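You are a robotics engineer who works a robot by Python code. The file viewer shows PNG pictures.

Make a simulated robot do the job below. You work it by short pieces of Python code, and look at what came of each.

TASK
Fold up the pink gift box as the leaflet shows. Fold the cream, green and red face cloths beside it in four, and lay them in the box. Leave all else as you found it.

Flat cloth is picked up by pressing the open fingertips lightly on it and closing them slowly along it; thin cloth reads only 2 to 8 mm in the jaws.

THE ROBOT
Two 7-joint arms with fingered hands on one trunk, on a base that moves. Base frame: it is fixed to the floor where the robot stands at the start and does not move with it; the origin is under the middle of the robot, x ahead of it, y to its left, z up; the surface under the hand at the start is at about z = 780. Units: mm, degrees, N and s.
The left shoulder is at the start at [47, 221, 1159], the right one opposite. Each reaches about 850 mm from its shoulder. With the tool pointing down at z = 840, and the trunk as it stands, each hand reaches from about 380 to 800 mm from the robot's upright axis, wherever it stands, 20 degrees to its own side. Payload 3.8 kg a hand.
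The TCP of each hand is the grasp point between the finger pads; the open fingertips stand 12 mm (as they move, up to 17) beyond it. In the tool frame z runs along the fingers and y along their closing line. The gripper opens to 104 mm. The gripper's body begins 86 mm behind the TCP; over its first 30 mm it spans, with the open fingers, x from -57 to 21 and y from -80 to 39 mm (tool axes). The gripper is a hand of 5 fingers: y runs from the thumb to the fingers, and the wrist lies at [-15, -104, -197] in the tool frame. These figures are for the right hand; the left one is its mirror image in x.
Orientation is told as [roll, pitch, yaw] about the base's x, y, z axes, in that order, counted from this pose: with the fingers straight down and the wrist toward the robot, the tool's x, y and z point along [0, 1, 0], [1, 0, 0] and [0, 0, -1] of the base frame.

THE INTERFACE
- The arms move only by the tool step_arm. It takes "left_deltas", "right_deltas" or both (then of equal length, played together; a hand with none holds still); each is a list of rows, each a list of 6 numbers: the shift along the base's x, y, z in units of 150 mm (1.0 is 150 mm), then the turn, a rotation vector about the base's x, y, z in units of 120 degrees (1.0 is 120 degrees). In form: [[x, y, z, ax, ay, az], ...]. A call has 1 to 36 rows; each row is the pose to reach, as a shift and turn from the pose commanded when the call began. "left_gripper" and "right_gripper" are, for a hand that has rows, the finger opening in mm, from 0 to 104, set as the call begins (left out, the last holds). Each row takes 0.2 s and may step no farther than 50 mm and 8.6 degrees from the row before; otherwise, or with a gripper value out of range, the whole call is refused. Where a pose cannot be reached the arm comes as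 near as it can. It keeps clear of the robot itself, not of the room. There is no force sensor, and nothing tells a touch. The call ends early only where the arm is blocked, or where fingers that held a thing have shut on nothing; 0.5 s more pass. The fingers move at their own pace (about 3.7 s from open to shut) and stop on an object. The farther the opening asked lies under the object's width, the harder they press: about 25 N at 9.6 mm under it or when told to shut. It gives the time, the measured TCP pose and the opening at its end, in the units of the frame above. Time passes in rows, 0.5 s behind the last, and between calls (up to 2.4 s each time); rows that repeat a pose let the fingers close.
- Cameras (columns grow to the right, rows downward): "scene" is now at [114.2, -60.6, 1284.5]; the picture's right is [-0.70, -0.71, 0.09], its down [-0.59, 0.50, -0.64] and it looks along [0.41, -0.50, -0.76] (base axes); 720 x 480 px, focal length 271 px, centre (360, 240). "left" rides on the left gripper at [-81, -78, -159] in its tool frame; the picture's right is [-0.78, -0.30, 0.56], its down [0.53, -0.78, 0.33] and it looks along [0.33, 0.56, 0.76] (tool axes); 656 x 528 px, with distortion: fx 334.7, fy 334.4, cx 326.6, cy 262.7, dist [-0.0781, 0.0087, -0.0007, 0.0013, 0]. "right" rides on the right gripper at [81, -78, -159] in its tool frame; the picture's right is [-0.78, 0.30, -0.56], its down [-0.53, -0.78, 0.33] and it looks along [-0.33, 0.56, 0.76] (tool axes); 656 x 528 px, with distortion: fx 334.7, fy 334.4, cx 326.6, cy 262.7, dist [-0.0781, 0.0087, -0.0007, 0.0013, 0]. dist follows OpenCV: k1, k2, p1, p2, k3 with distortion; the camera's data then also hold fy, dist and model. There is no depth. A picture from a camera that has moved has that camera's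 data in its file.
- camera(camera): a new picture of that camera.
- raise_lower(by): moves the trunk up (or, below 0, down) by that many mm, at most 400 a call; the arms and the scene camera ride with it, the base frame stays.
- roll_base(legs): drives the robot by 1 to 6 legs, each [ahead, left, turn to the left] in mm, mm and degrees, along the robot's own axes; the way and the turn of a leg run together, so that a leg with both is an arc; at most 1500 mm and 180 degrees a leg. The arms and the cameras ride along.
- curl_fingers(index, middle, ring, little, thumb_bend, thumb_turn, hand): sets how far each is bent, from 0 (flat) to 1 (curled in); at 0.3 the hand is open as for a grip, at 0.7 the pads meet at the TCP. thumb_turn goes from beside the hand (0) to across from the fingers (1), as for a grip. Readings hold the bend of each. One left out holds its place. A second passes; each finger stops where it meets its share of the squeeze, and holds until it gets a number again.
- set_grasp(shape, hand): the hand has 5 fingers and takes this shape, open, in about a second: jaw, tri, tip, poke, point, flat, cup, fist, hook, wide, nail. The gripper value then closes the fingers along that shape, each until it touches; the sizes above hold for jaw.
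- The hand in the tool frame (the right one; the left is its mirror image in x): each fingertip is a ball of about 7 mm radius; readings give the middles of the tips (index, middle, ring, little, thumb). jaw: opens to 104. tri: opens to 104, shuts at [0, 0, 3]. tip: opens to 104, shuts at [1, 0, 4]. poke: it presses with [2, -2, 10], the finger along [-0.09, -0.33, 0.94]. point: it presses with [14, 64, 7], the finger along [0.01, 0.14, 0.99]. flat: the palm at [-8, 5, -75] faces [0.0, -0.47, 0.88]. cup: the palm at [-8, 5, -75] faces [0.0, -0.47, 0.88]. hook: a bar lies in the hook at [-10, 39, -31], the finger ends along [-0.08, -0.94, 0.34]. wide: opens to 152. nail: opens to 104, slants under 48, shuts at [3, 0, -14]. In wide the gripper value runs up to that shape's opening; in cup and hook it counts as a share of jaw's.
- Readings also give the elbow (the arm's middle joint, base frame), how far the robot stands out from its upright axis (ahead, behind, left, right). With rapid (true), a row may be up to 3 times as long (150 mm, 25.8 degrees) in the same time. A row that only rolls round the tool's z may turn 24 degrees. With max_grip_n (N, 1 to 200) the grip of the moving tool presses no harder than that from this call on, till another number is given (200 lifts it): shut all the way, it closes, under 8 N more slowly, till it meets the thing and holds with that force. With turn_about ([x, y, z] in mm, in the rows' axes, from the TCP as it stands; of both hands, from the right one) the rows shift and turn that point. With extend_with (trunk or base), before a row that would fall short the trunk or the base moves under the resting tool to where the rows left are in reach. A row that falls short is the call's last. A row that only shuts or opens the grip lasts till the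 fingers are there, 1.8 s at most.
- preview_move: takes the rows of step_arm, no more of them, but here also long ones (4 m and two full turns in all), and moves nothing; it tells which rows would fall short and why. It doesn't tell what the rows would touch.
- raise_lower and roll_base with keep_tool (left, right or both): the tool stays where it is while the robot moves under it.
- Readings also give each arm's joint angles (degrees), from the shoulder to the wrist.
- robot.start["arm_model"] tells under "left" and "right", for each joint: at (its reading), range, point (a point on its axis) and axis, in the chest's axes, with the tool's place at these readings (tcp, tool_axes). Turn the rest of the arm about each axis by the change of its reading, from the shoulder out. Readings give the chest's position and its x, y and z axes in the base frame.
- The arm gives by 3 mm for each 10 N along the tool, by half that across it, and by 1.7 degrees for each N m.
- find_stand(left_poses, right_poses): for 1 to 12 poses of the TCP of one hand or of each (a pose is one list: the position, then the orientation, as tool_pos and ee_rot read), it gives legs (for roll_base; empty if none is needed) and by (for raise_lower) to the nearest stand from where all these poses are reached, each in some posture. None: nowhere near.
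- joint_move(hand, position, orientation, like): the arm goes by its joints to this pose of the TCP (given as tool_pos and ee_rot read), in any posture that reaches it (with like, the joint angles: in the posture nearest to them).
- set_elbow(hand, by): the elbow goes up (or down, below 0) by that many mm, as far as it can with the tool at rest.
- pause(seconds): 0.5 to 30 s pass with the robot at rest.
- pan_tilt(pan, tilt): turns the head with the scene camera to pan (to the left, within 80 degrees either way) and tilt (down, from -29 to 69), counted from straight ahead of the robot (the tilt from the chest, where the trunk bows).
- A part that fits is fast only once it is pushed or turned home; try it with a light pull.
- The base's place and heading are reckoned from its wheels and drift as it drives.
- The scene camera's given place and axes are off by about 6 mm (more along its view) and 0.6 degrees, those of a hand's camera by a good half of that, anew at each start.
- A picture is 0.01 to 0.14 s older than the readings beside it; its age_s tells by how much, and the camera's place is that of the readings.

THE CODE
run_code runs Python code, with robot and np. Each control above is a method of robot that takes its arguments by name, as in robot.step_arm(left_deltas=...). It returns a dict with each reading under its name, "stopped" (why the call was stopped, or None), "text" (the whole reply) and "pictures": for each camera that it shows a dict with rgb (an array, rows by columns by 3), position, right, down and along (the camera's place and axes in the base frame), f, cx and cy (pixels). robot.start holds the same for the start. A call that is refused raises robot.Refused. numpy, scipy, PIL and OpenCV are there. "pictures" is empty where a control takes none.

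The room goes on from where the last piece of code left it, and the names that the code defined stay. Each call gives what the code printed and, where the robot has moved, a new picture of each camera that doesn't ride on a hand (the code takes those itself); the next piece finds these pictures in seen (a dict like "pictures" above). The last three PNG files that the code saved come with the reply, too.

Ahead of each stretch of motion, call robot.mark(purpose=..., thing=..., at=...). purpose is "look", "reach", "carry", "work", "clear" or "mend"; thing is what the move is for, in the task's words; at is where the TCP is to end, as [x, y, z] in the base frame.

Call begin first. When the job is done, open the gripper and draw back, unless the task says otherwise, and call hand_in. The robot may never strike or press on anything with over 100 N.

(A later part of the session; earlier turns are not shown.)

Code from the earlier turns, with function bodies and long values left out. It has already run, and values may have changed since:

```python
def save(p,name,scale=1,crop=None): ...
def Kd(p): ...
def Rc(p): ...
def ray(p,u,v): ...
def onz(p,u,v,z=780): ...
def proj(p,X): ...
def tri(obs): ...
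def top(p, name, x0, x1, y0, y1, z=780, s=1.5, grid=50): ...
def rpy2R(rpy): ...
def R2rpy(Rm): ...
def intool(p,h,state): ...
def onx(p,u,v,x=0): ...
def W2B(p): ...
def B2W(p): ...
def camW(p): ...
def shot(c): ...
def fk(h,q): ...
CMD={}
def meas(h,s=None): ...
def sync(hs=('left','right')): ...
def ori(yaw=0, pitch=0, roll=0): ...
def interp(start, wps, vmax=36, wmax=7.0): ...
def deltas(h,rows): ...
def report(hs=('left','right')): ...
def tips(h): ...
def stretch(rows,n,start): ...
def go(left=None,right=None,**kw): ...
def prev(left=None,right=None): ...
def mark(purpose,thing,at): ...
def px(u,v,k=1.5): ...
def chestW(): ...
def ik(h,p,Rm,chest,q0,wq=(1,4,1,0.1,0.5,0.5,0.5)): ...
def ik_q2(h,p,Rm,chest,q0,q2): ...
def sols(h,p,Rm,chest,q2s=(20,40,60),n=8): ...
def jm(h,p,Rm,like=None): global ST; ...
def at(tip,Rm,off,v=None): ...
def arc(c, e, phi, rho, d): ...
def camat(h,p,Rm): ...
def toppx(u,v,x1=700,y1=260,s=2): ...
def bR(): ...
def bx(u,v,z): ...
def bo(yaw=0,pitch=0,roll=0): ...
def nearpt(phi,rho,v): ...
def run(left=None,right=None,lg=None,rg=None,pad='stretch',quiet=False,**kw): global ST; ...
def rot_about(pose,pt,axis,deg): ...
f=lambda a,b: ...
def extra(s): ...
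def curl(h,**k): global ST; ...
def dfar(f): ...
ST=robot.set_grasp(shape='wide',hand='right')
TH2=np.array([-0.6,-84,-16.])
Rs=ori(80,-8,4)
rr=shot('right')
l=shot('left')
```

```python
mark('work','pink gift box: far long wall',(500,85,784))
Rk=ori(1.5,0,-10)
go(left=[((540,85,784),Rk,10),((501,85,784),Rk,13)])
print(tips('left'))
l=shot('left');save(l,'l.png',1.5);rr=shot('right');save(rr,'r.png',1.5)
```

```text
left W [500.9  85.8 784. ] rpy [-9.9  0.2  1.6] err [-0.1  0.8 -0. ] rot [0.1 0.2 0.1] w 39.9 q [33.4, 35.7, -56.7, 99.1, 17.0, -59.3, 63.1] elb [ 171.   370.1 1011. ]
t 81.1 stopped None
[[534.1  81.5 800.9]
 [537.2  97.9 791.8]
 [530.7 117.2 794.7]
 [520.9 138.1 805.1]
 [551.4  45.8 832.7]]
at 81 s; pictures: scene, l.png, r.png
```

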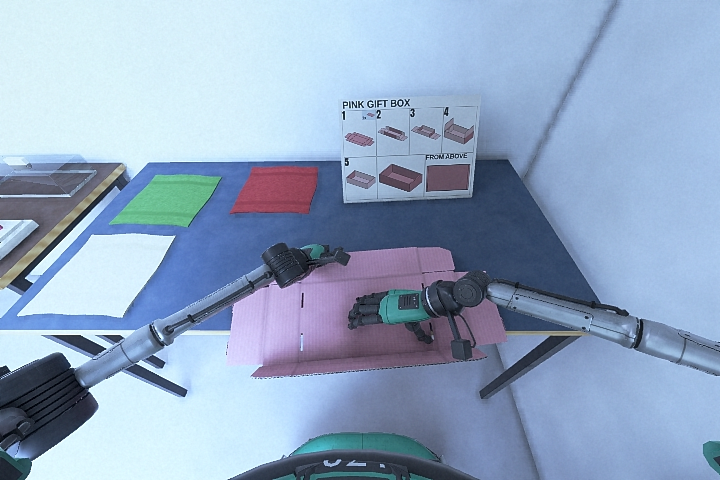

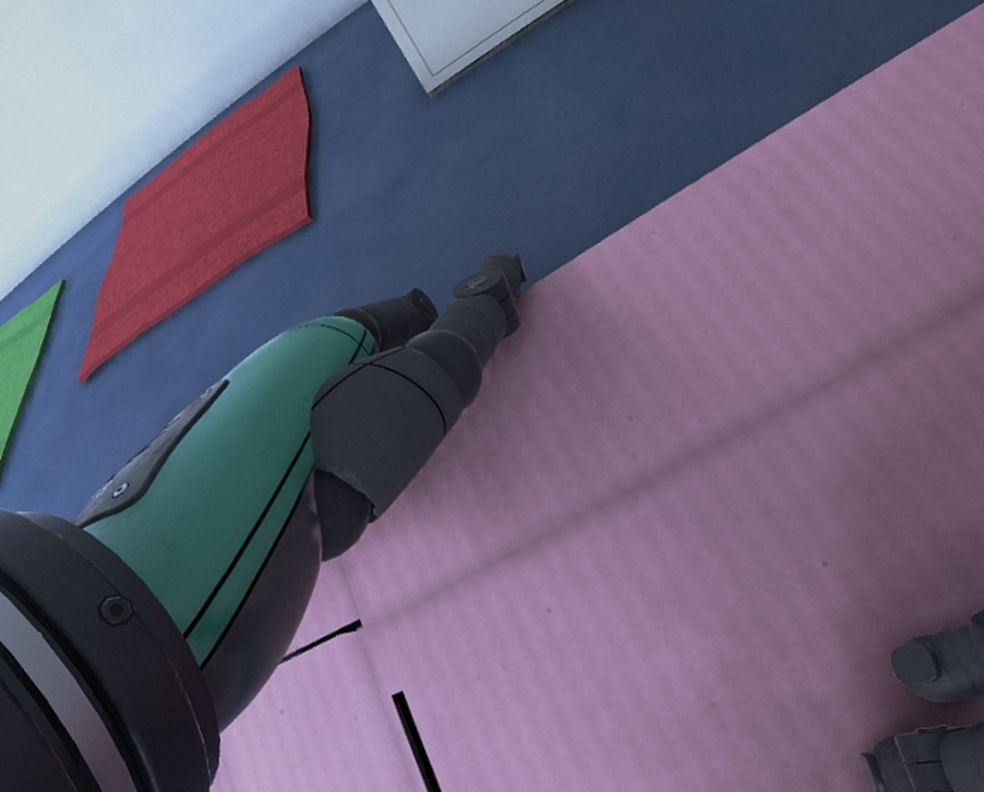

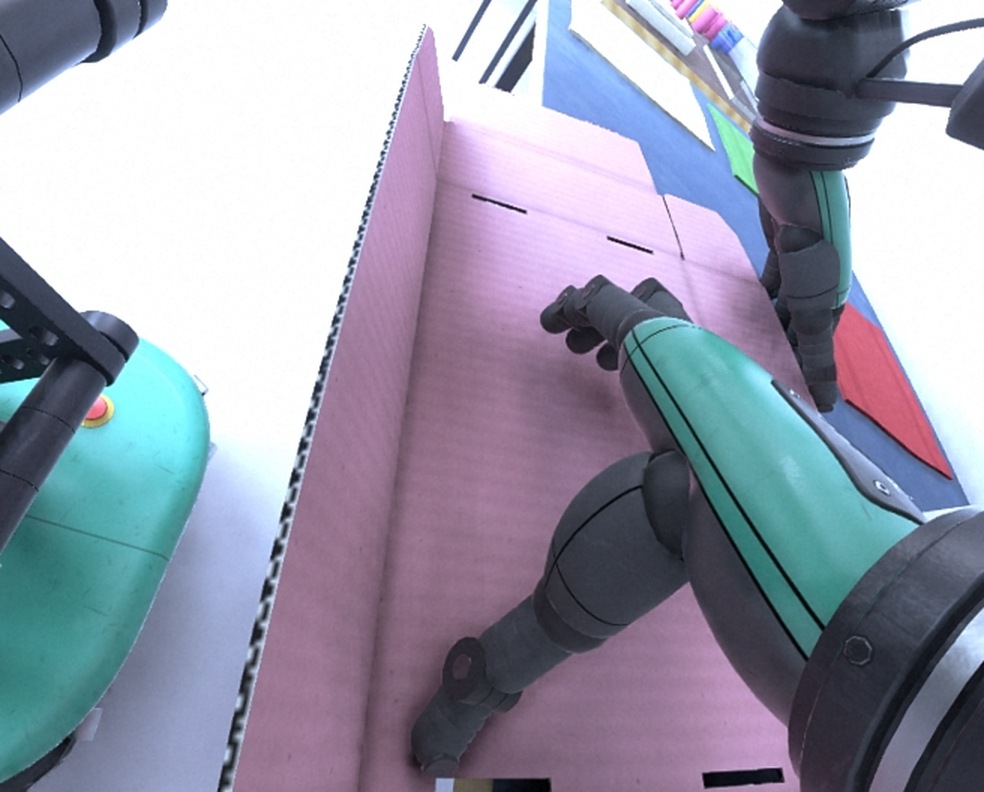

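```python
print(tri([(l,*px(361,624)),(rr,*px(683,258))]),tri([(l,*px(397,693)),(rr,*px(652,251))]))
for z in(815,820,825,830):
    print(z,onz(l,*px(540,279),z),onz(l,*px(900,56),z),onz(rr,*px(800,372),z),onz(rr,*px(755,272),z))
for z in (770,775,780): print(z,onz(rr,*px(365,750),z),onz(rr,*px(437,180),z))
print(onz(rr,*px(782,775),800),onz(rr,*px(550,787),785))
```

```text
(array([464.7, 135.9, 809.9]), [0.10117350536036013, 0.10117350536037324]) (array([441.7, 131.5, 803.4]), [0.5537753402356859, 0.5537753402357067])
815 [554.4  35.  815. ] [ 566.3 -111.7  815. ] [567.7  85.7 815. ] [553.6 181.7 815. ]
820 [549.7  34.9 820. ] [ 561.3 -106.5  820. ] [554.6  75.8 820. ] [541.1 167.8 820. ]
825 [545.   34.7 825. ] [ 556.2 -101.4  825. ] [541.6  66.  825. ] [528.7 153.8 825. ]
830 [540.4  34.6 830. ] [551.1 -96.3 830. ] [528.5  56.1 830. ] [516.2 139.9 830. ]
770 [ 321.2 -148.7  770. ] [299.9 125.3 770. ]
775 [ 319.3 -148.6  775. ] [298.7 116.9 775. ]
780 [ 317.4 -148.5  780. ] [297.5 108.6 780. ]
[ 474.2 -147.4  800. ] [ 375.8 -153.6  785. ]
at 81 s; pictures: none, as the robot has not moved
```

```python
BOX=dict(c=np.array([395.,-12.]),yaw=4.3)
Rh=bo(90,-1.5,0)
go(right=[at((334,-144,796),ori(81,-7,4),TH2,6),(bx(-28,-46,800),bo(87,-3,0),14),(bx(-10,-45,797),Rh,10),(bx(-10,-45,769),Rh,7)],
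   left=[((501,85,784),Rk,1),((501,85,784),Rk,1),((498,85,784),Rk,1.5)])
print(tips('right'));print(tips('left'),ST['left_bend'])
l=shot('left');save(l,'l.png',1.5);rr=shot('right');save(rr,'r.png',1.5);top(rr,'a.png',260,600,-220,320,z=783,s=2.5)
```

```text
left W [497.3  85.7 782.8] rpy [-10.2   0.3   1.4] err [-0.7  0.7 -1.2] rot [-0.2  0.3 -0.1] w 39.9 q [33.0, 35.9, -56.7, 99.2, 17.0, -58.8, 63.1] elb [ 169.   370.3 1011.2]
right W [390.3 -56.9 777.5] rpy [-0.1 -1.2 94. ] err [1.9 0.7 8.5] rot [-0.3 -0.1 -0.3] w 151.6 q [52.2, 42.7, -79.0, 95.0, 90.2, -49.1, -56.7] elb [ 205.  -399.3 1072. ]
t 83.6 stopped None
[[ 378.9   24.2  793.3]
 [ 394.4   27.4  794.3]
 [ 412.1   26.7  796.3]
 [ 430.6   23.2  817.6]
 [ 395.8 -141.2  791.7]]
[[530.5  81.4 799.7]
 [533.7  97.7 790.5]
 [527.2 117.  793.3]
 [517.8 137.6 803.9]
 [547.7  45.8 831.6]] [0.59, 0.52, 0.58, 0.67, 0.77, 0.13]
at 84 s; pictures: scene, l.png, r.png, a.png
```

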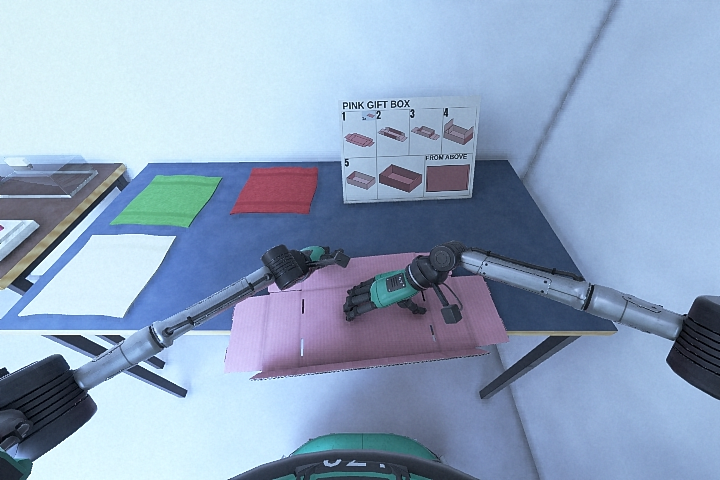

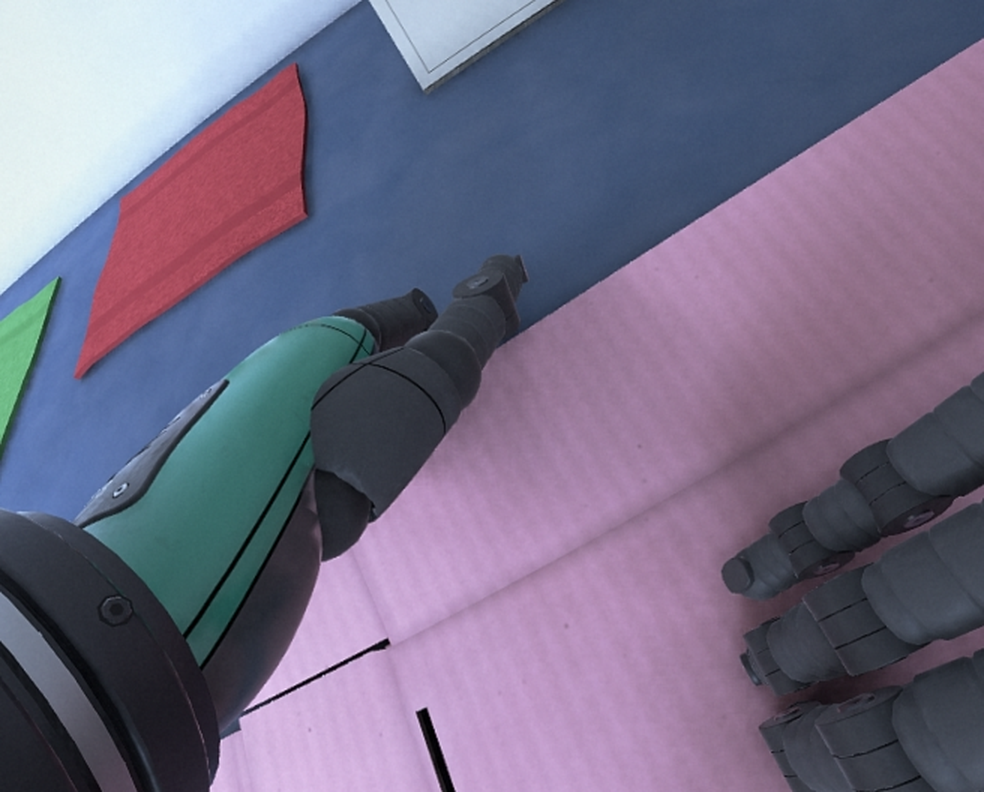

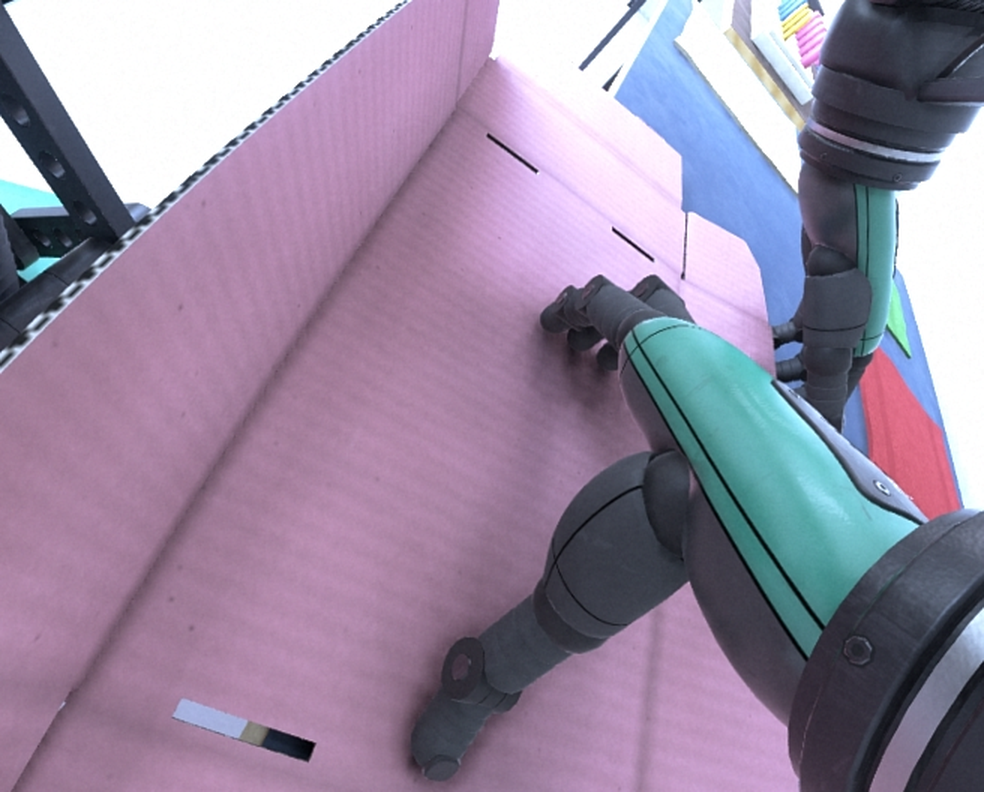

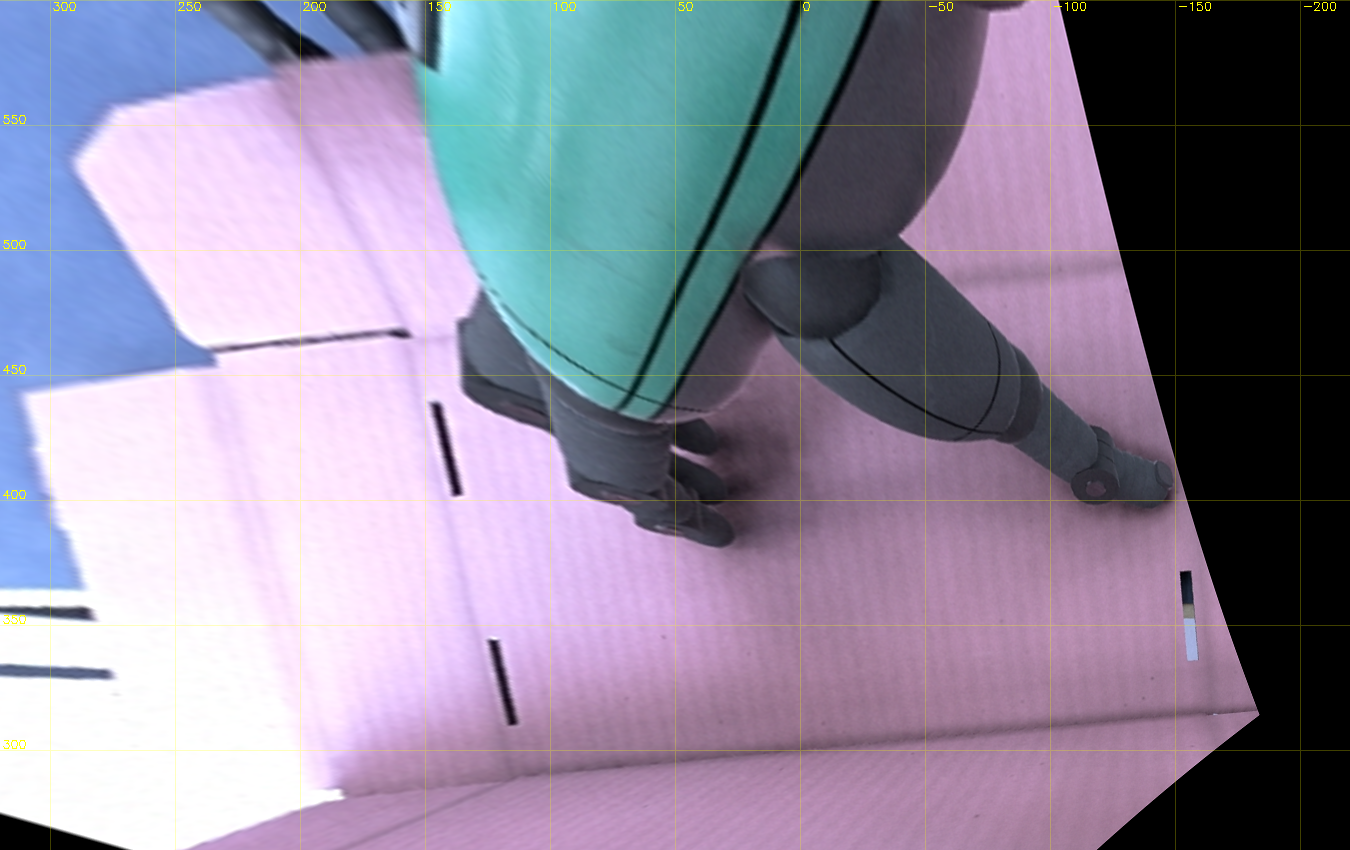

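```python
piv=np.array([396,-141,783.])
def shifted(h,d,a): 
    p=rot_about(CMD[h],piv,(0,0,1),a);return (p[0]+np.array(d,float),p[1])
mark('carry','pink gift box',shifted('right',(24,0,0),-5)[0])
go(left=[shifted('left',(24*t,0,0),-5*t) for t in(.15,.35,.6,.85,1)],right=[shifted('right',(24*t,0,0),-5*t) for t in(.15,.35,.6,.85,1)])
print(tips('right'));print(tips('left'),ST['left_bend'])
l=shot('left');save(l,'l.png',1.5);rr=shot('right');save(rr,'r.png',1.5);top(rr,'a.png',260,600,-220,320,z=783,s=2.5)
```

```text
left W [540.2  74.6 783. ] rpy [-10.4   0.3  -3.6] err [-1.2 -0.7 -1. ] rot [-0.4  0.3 -0.1] w 39.9 q [40.0, 31.5, -58.6, 88.3, 24.8, -53.5, 53.8] elb [ 199.3  350.5 1019. ]
right W [419.9 -56.3 777. ] rpy [-0.2 -1.6 89.3] err [0.2 0.9 8. ] rot [ 0.1 -0.2 -0. ] w 151.5 q [52.9, 40.4, -77.5, 90.2, 90.5, -48.4, -55.1] elb [ 212.5 -389.9 1067.9]
t 85.1 stopped None
[[ 415.2   25.3  793.4]
 [ 432.2   26.8  793.2]
 [ 448.5   25.1  796.4]
 [ 466.6   19.9  817.7]
 [ 416.5 -140.1  790.2]]
[[572.9  67.4 799.9]
 [578.3  84.  792. ]
 [572.7 103.2 793.4]
 [564.4 123.8 804. ]
 [586.9  30.6 831.9]] [0.59, 0.53, 0.58, 0.68, 0.77, 0.13]
at 85 s; pictures: scene, l.png, r.png, a.png
```

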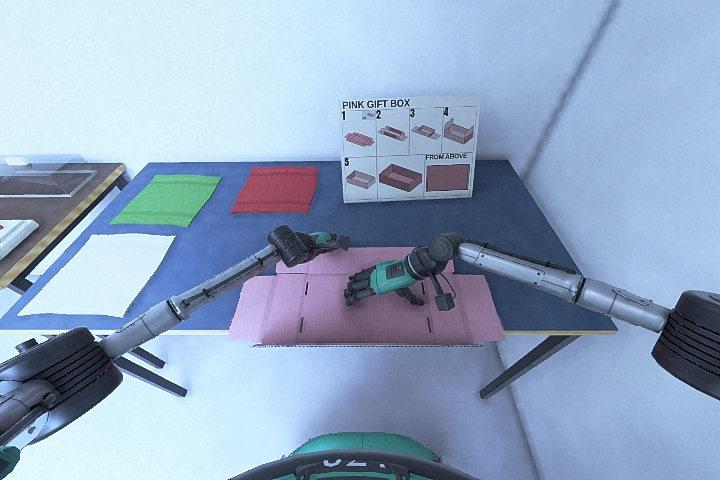

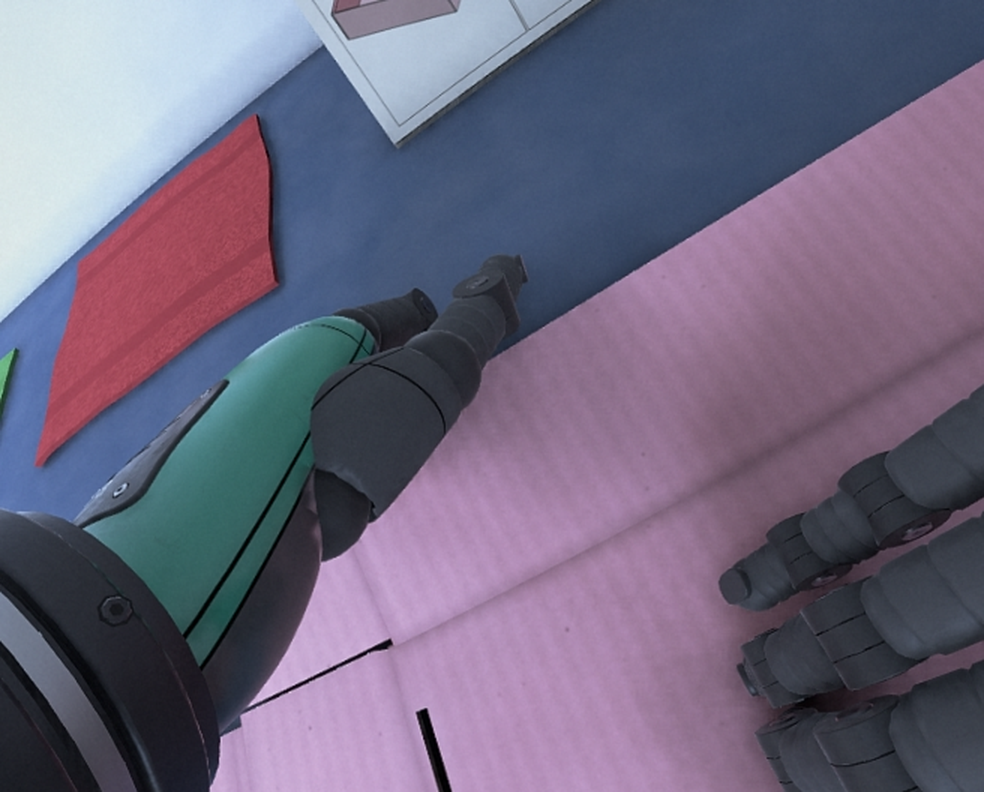

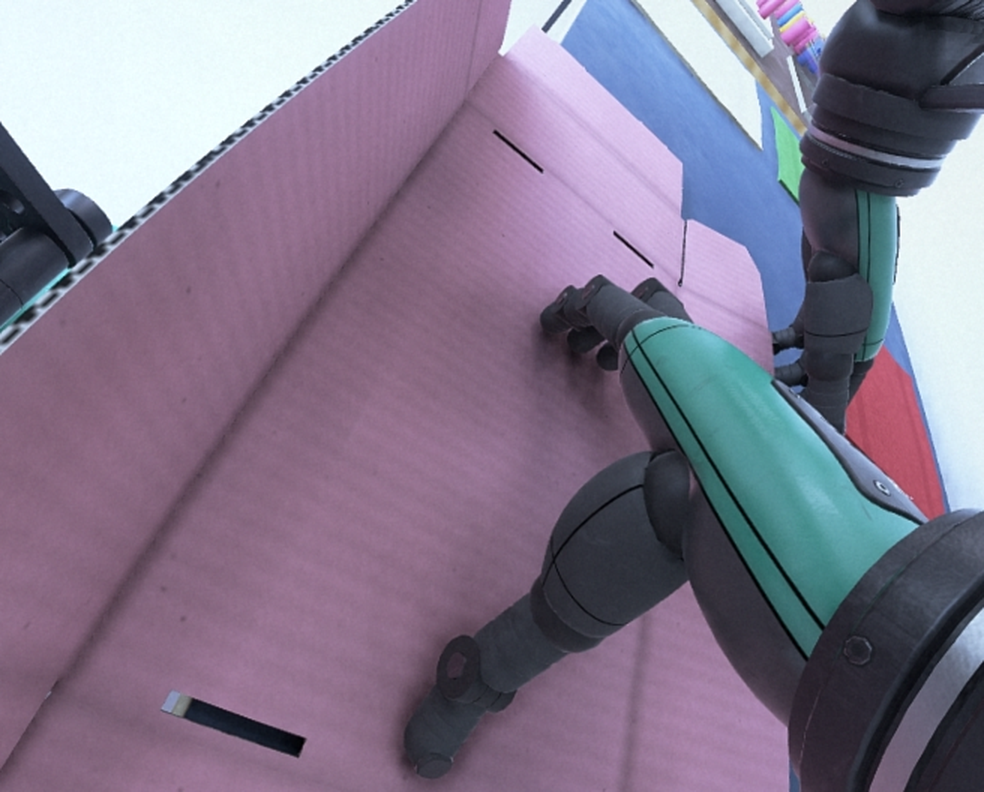

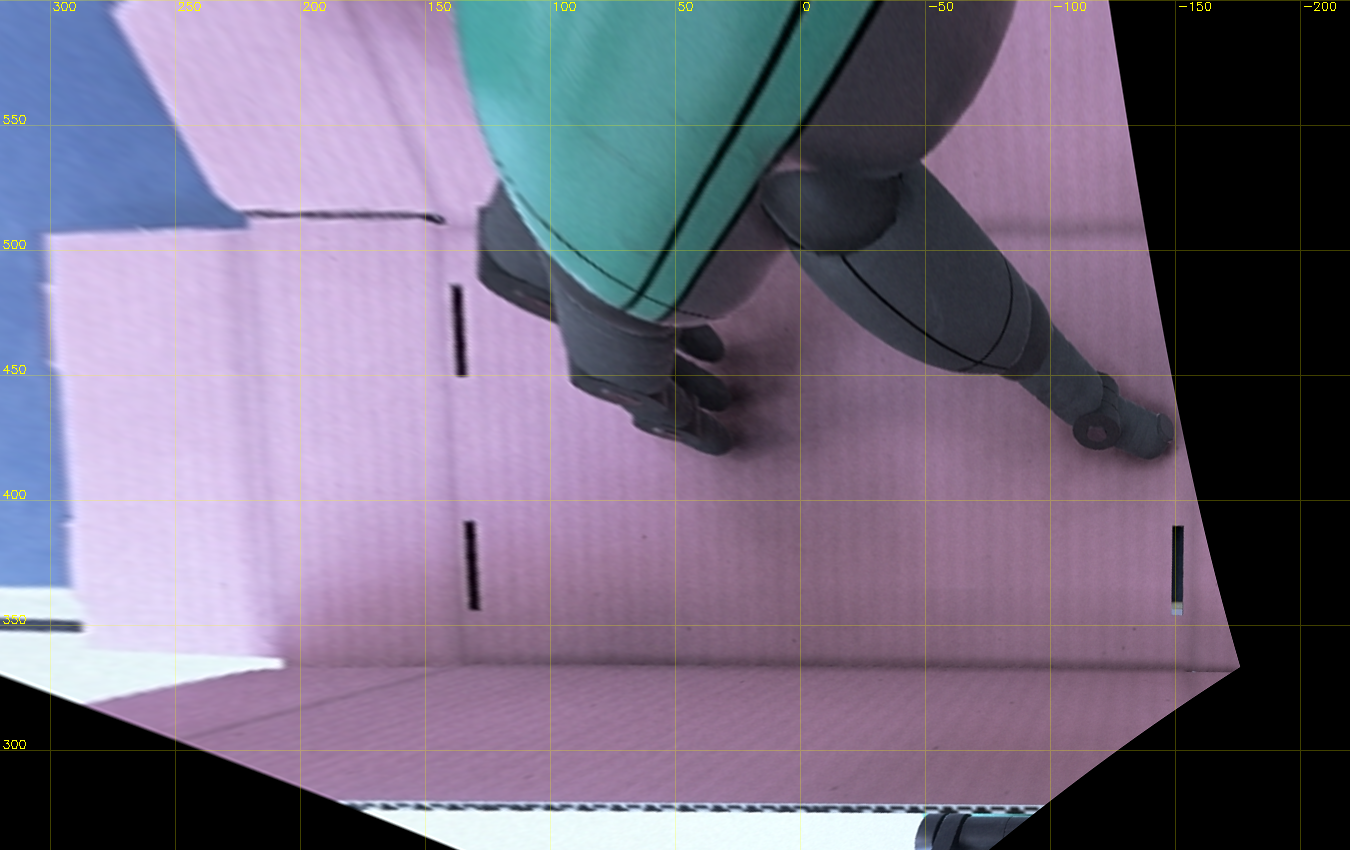

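```python
BOX=dict(c=np.array([420.,-10.]),yaw=-0.2)
FT=np.array(ST['left_fingertips'])
def far_pose(phi,Rm,rho,d,v):
    f=np.radians(phi);a=bR()@np.array([np.cos(f),0,np.sin(f)]);n=bR()@np.array([np.sin(f),0,-np.cos(f)]);b=bR()@np.array([0,1.,0])
    T=FT@Rm.T;c=bx(86.5,0,781.5)
    p=c+a*(rho-T[0]@a)+n*(d-(T[:4]@n).min())+b*v
    Q=p+T-c
    print(phi,p,'rho',Q@a,'n',Q@n)
    return (p,Rm,14)
w=[far_pose(f,ori(y,0,r_),rho,d,84) for f,y,r_,rho,d in((36,-5,-10,60,8.5),(48,-7,-8,56,8.5),(62,-8,-6,54,8.5),(76,-8,-5,53,8.5),(90,-8,-5,53,8.5))]
mark('work','pink gift box: far long wall',w[-1][0])
go(left=w);report(['right'])
l=shot('left');save(l,'l.png',1.5);rr=shot('right');save(rr,'r.png',1.5);top(rr,'a.png',260,600,-220,320,z=783,s=2.5)
```

```text
36 [532.5  73.6 786.5] rho [60.  60.1 56.8 56.7 89.3] n [16.3 26.  21.8  8.5 -1.7]
48 [524.6  73.6 795.1] rho [56.  55.  53.5 57.1 86.5] n [16.7 26.3 21.5  8.5  4.9]
62 [514.7  73.7 804.9] rho [54.  51.4 51.8 59.2 84.9] n [16.3 25.3 20.3  8.5 12.1]
76 [502.4  73.7 812.7] rho [53.  48.6 50.5 60.9 83.3] n [15.  23.1 18.2  8.5 18.6]
90 [487.9  73.8 818. ] rho [53.  46.7 49.8 62.2 81.6] n [12.9 19.6 15.4  8.5 23.7]
left W [489.   76.1 818.2] rpy [-4.9  0.  -8.1] err [1.1 2.4 0.2] rot [ 0.1 -0.  -0.1] w 39.6 q [38.1, 37.7, -59.4, 104.7, 21.9, -63.7, 54.4] elb [ 184.3  378.5 1027. ]
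t 87.0 stopped None
right W [419.9 -55.7 775.3] rpy [-0.1 -1.6 89.5] err [0.2 1.6 6.3] rot [ 0.1 -0.1  0.2] w 151.5 q [52.7, 40.2, -77.5, 89.9, 90.8, -48.4, -55.6] elb [ 213.2 -389.5 1068. ]
t 87.0 stopped None
at 87 s; pictures: scene, l.png, r.png, a.png
```

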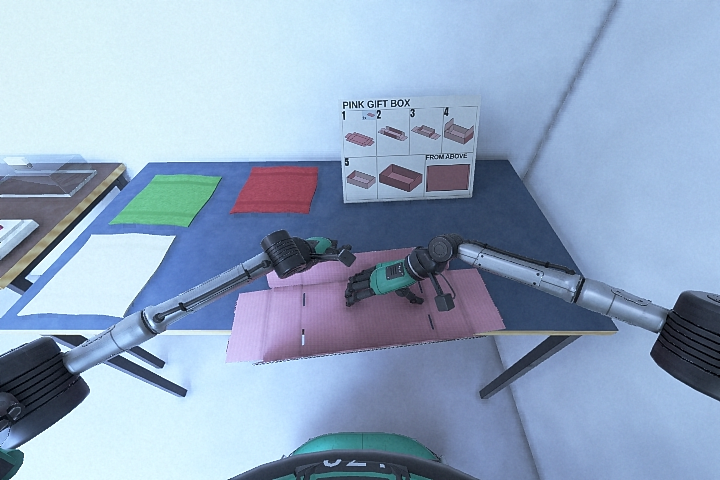

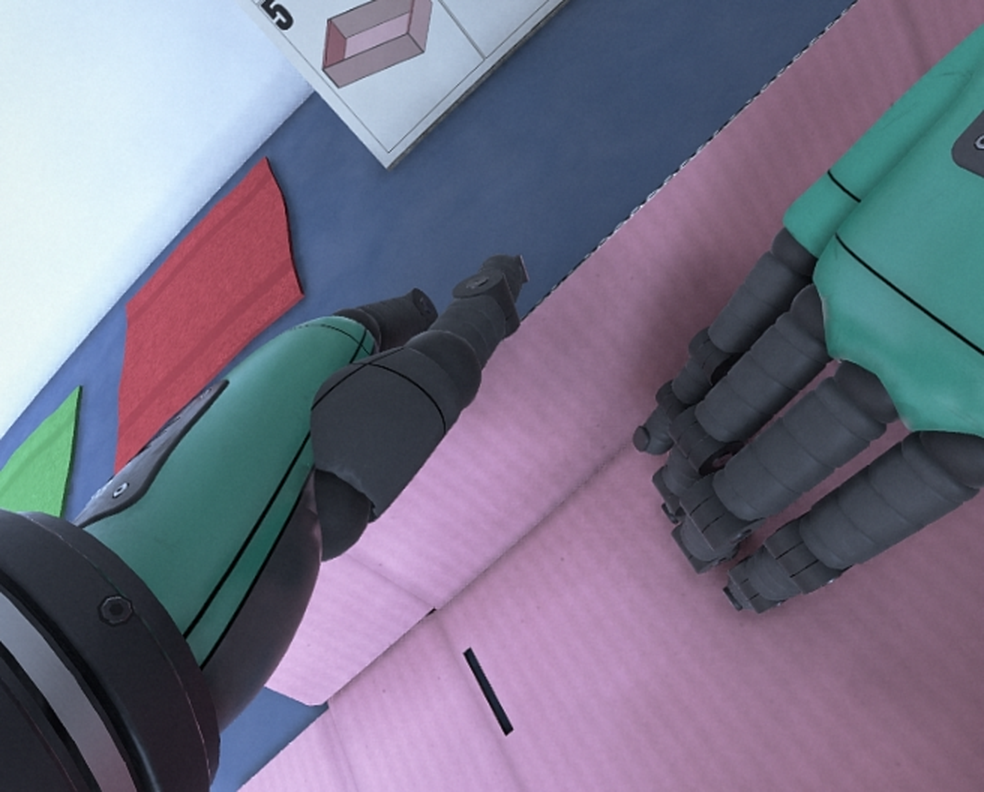

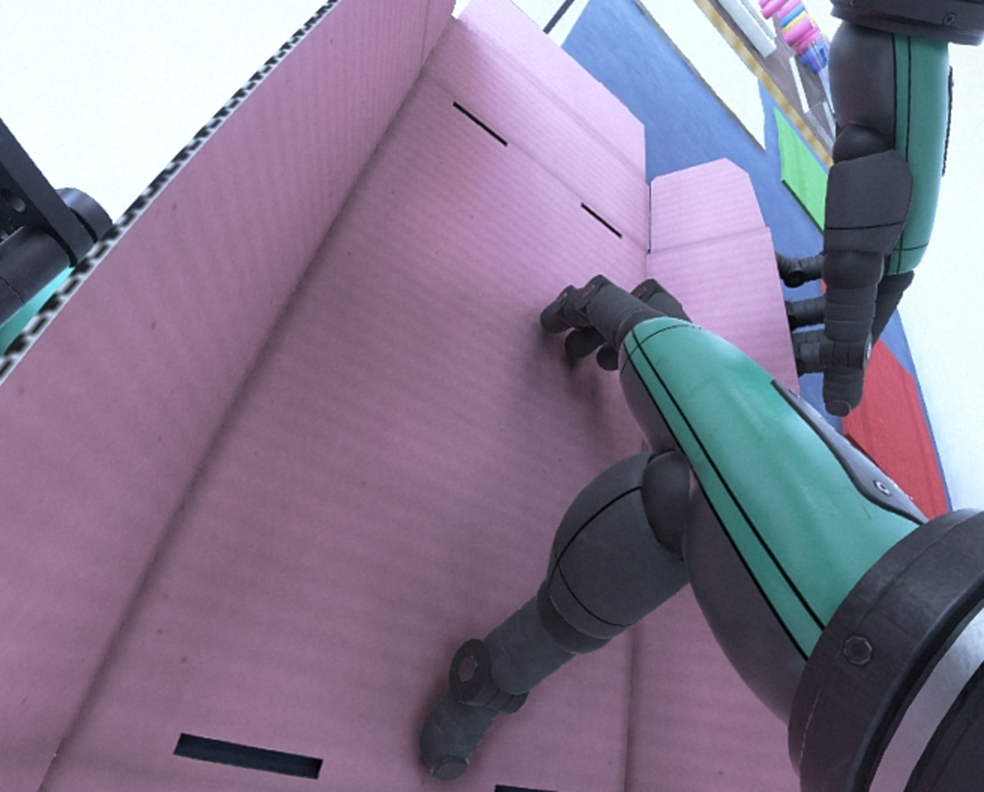

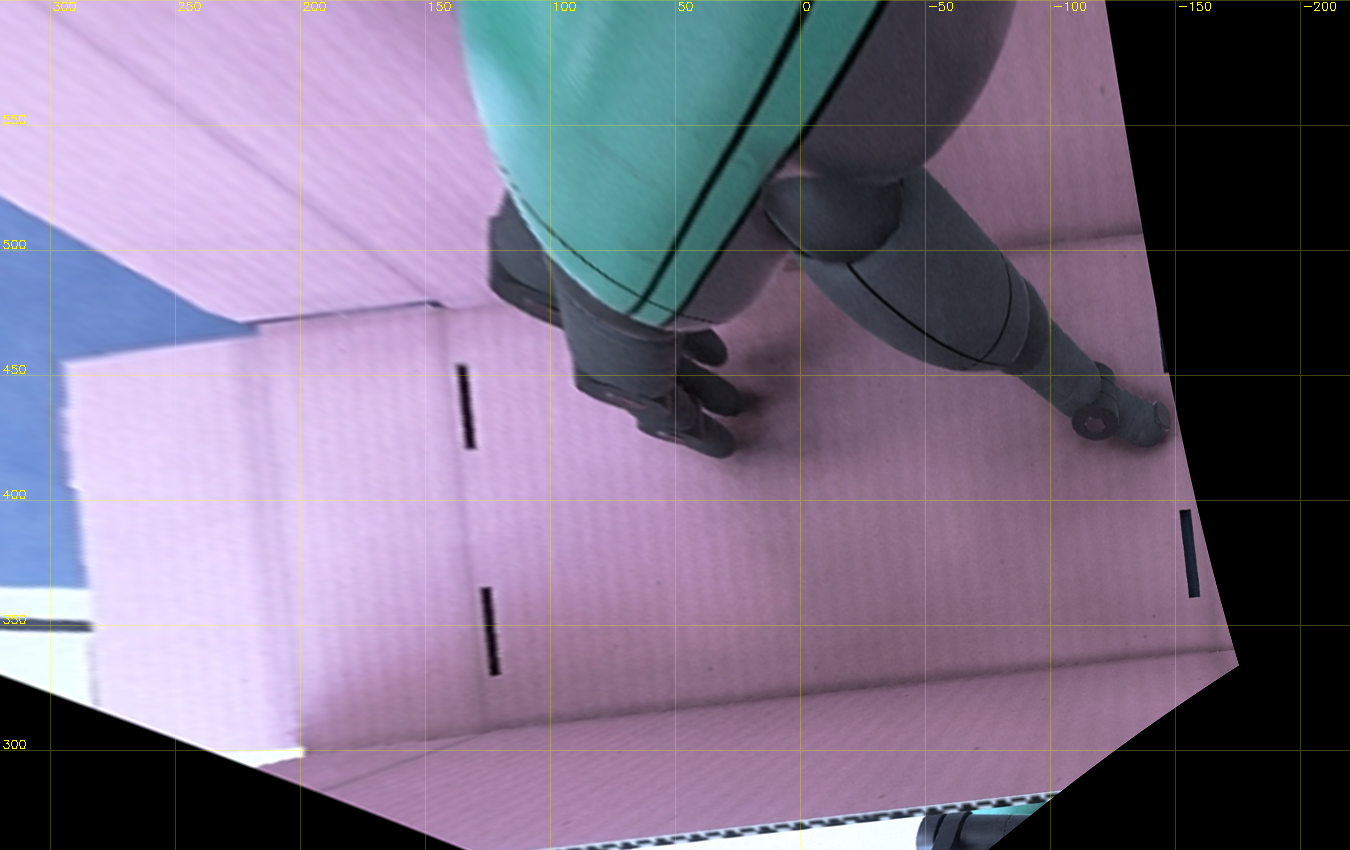

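```python
piv=np.array([420,-140,783.])
mark('mend','pink gift box',shifted('right',(0,0,0),-6.8)[0])
pl=CMD['left']
go(left=[(pl[0]+[18,-3,-6],pl[1],9),(pl[0]+[52,-18,-14],ori(-2,0,0),12)],right=[shifted('right',(0,0,0),0)]*2+[shifted('right',(1*t,0,0),-7*t) for t in(.2,.5,.8,1)],pad='hold')
rr=shot('right');top(rr,'a.png',260,600,-220,320,z=783,s=2.5)
go(right=[(CMD['right'][0]+[0,0,22],None,11),((404,-56,797),ori(90,0,0),14)],quiet=True)
curl('right',index=0.04,middle=0.04,ring=0.04)
rr=shot('right');top(rr,'b.png',260,600,-220,320,z=783,s=2.5);save(rr,'r.png',1.5)
```

```text
left W [538.9  55.9 804.3] rpy [ 0.  -0.1 -1.9] err [-1.   0.2  0.3] rot [-0.  -0.1  0.1] w 39.6 q [43.3, 25.4, -61.0, 89.4, 15.6, -67.8, 56.2] elb [ 218.3  321.2 1019. ]
right W [431.7 -56.6 774.7] rpy [ 0.1 -1.1 82.5] err [0.9 1.3 5.7] rot [-0.4  0.2  0.2] w 151.6 q [53.8, 40.4, -79.0, 89.9, 87.4, -44.7, -47.0] elb [ 214.6 -390.3 1070.9]
t 88.8 stopped None
 [[11.1, 89.6, -15.9], [-11.3, 81.1, -6.8], [-31.1, 82.9, -14.2], [-45.9, 77.9, -38.4], [0.1, -83.4, -13.7]] [0.08, 0.18, 0.13, 0.0, 0.0, 1.0]
at 91 s; pictures: scene, a.png, b.png, r.png
```

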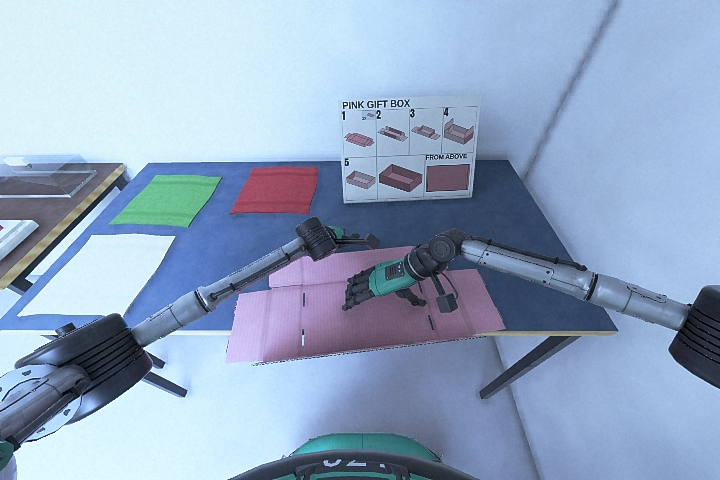

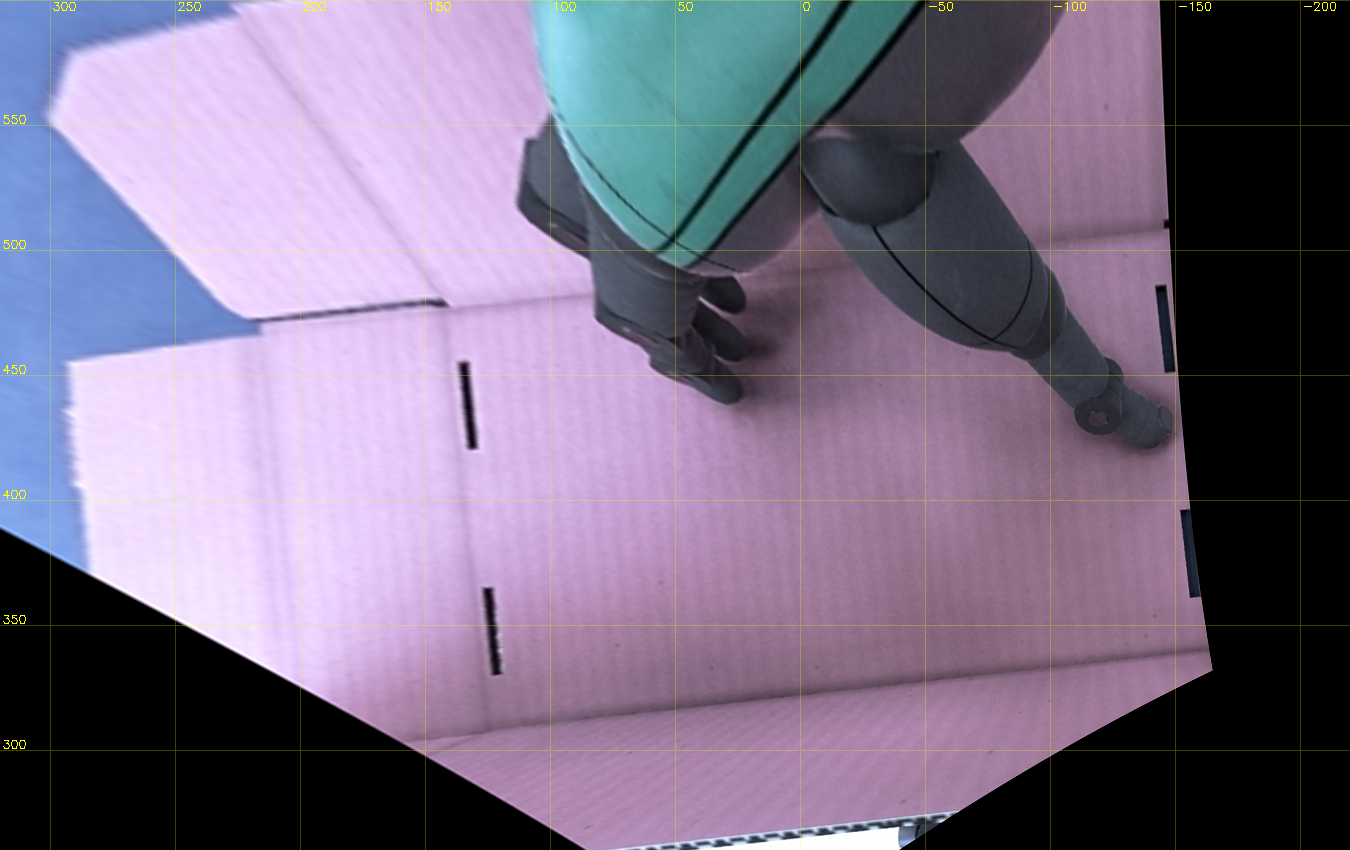

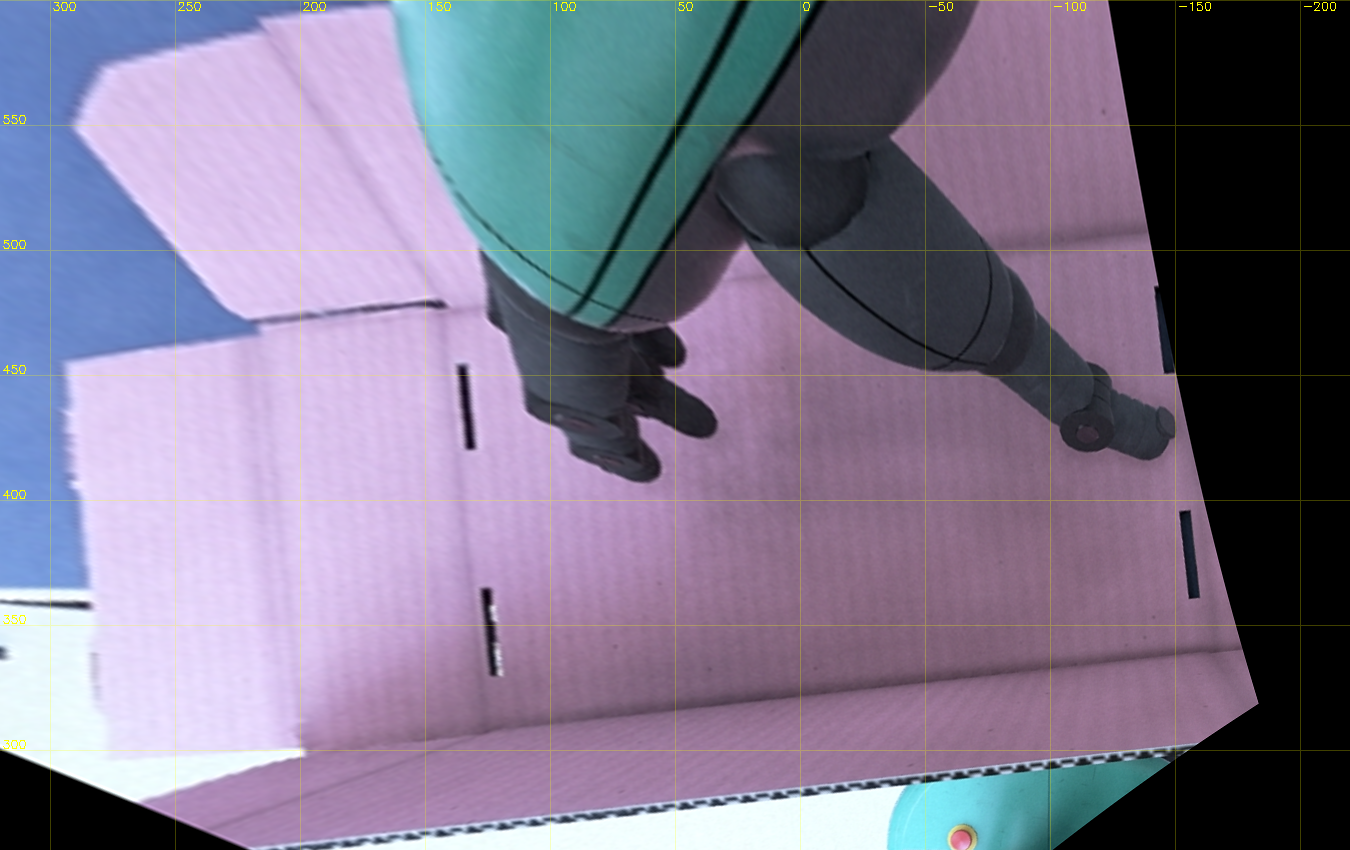

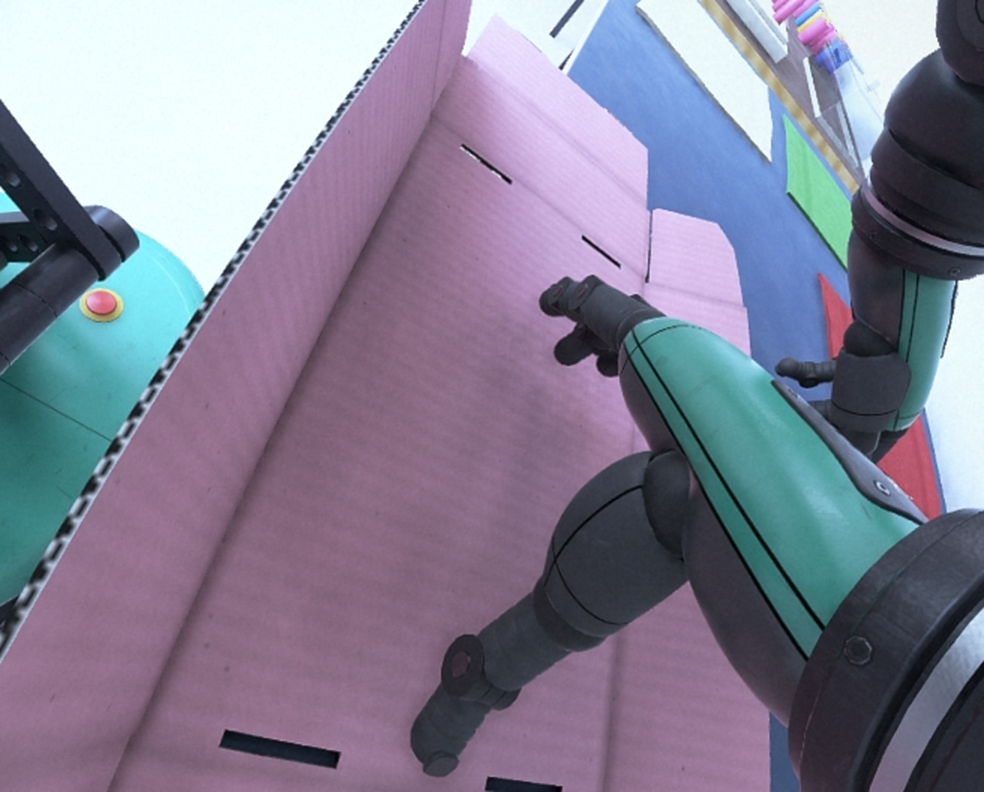

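```python
BOX=dict(c=np.array([409.,-9.]),yaw=6.3)
curl('right',index=0.04,middle=0.04,ring=0.04)
Rh=bo(90,0.5,3)
go(right=[(bx(-16,-44,785),Rh,8),(bx(-16,-44,769),Rh,6)]);print(tips('right'),ST['right_bend'])
piv=bx(0,-10,783)
go(right=[shifted('right',(17*t,0,0),-6.5*t) for t in(.2,.45,.75,1)]);print(tips('right'),ST['right_bend'])
rr=shot('right');top(rr,'b.png',260,600,-220,320,z=783,s=2.5);save(rr,'r.png',1.5);l=shot('left');save(l,'l.png',1.5)
```

```text
[[11.8, 93.0, -20.9], [-11.4, 91.5, -8.6], [-32.0, 91.2, -18.4], [-45.9, 77.9, -38.4], [0.1, -83.4, -13.7]] [0.03, 0.1, 0.06, 0.0, 0.0, 1.0]
right W [399.1 -53.7 772.6] rpy [ 3.   0.2 96. ] err [1.2 0.8 3.6] rot [ 0.3  0.  -0.3] w 162.0 q [53.8, 38.4, -78.9, 88.9, 92.7, -54.1, -59.0] elb [ 219.  -381.3 1068. ]
t 94.2 stopped None
[[ 378.7   37.8  793.8]
 [ 398.9   49.7  787.8]
 [ 422.1   42.7  790.4]
 [ 438.5   28.9  808.3]
 [ 407.7 -137.2  789. ]] [0.03, 0.02, 0.04, 0.0, 0.0, 1.0]
right W [410.5 -51.5 773.2] rpy [ 3.2  0.1 90.2] err [-0.5  1.4  4.2] rot [0.4 0.2 0.4] w 162.2 q [54.6, 38.4, -79.8, 88.4, 91.9, -50.8, -53.7] elb [ 220.3 -381.8 1070.8]
t 95.6 stopped None
[[ 399.5   41.5  794.6]
 [ 420.1   50.7  787.5]
 [ 443.1   42.1  791. ]
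 [ 458.2   26.6  808.8]
 [ 411.5 -135.2  790.2]] [0.03, 0.03, 0.04, 0.0, 0.0, 1.0]
at 96 s; pictures: scene, b.png, r.png, l.png
```

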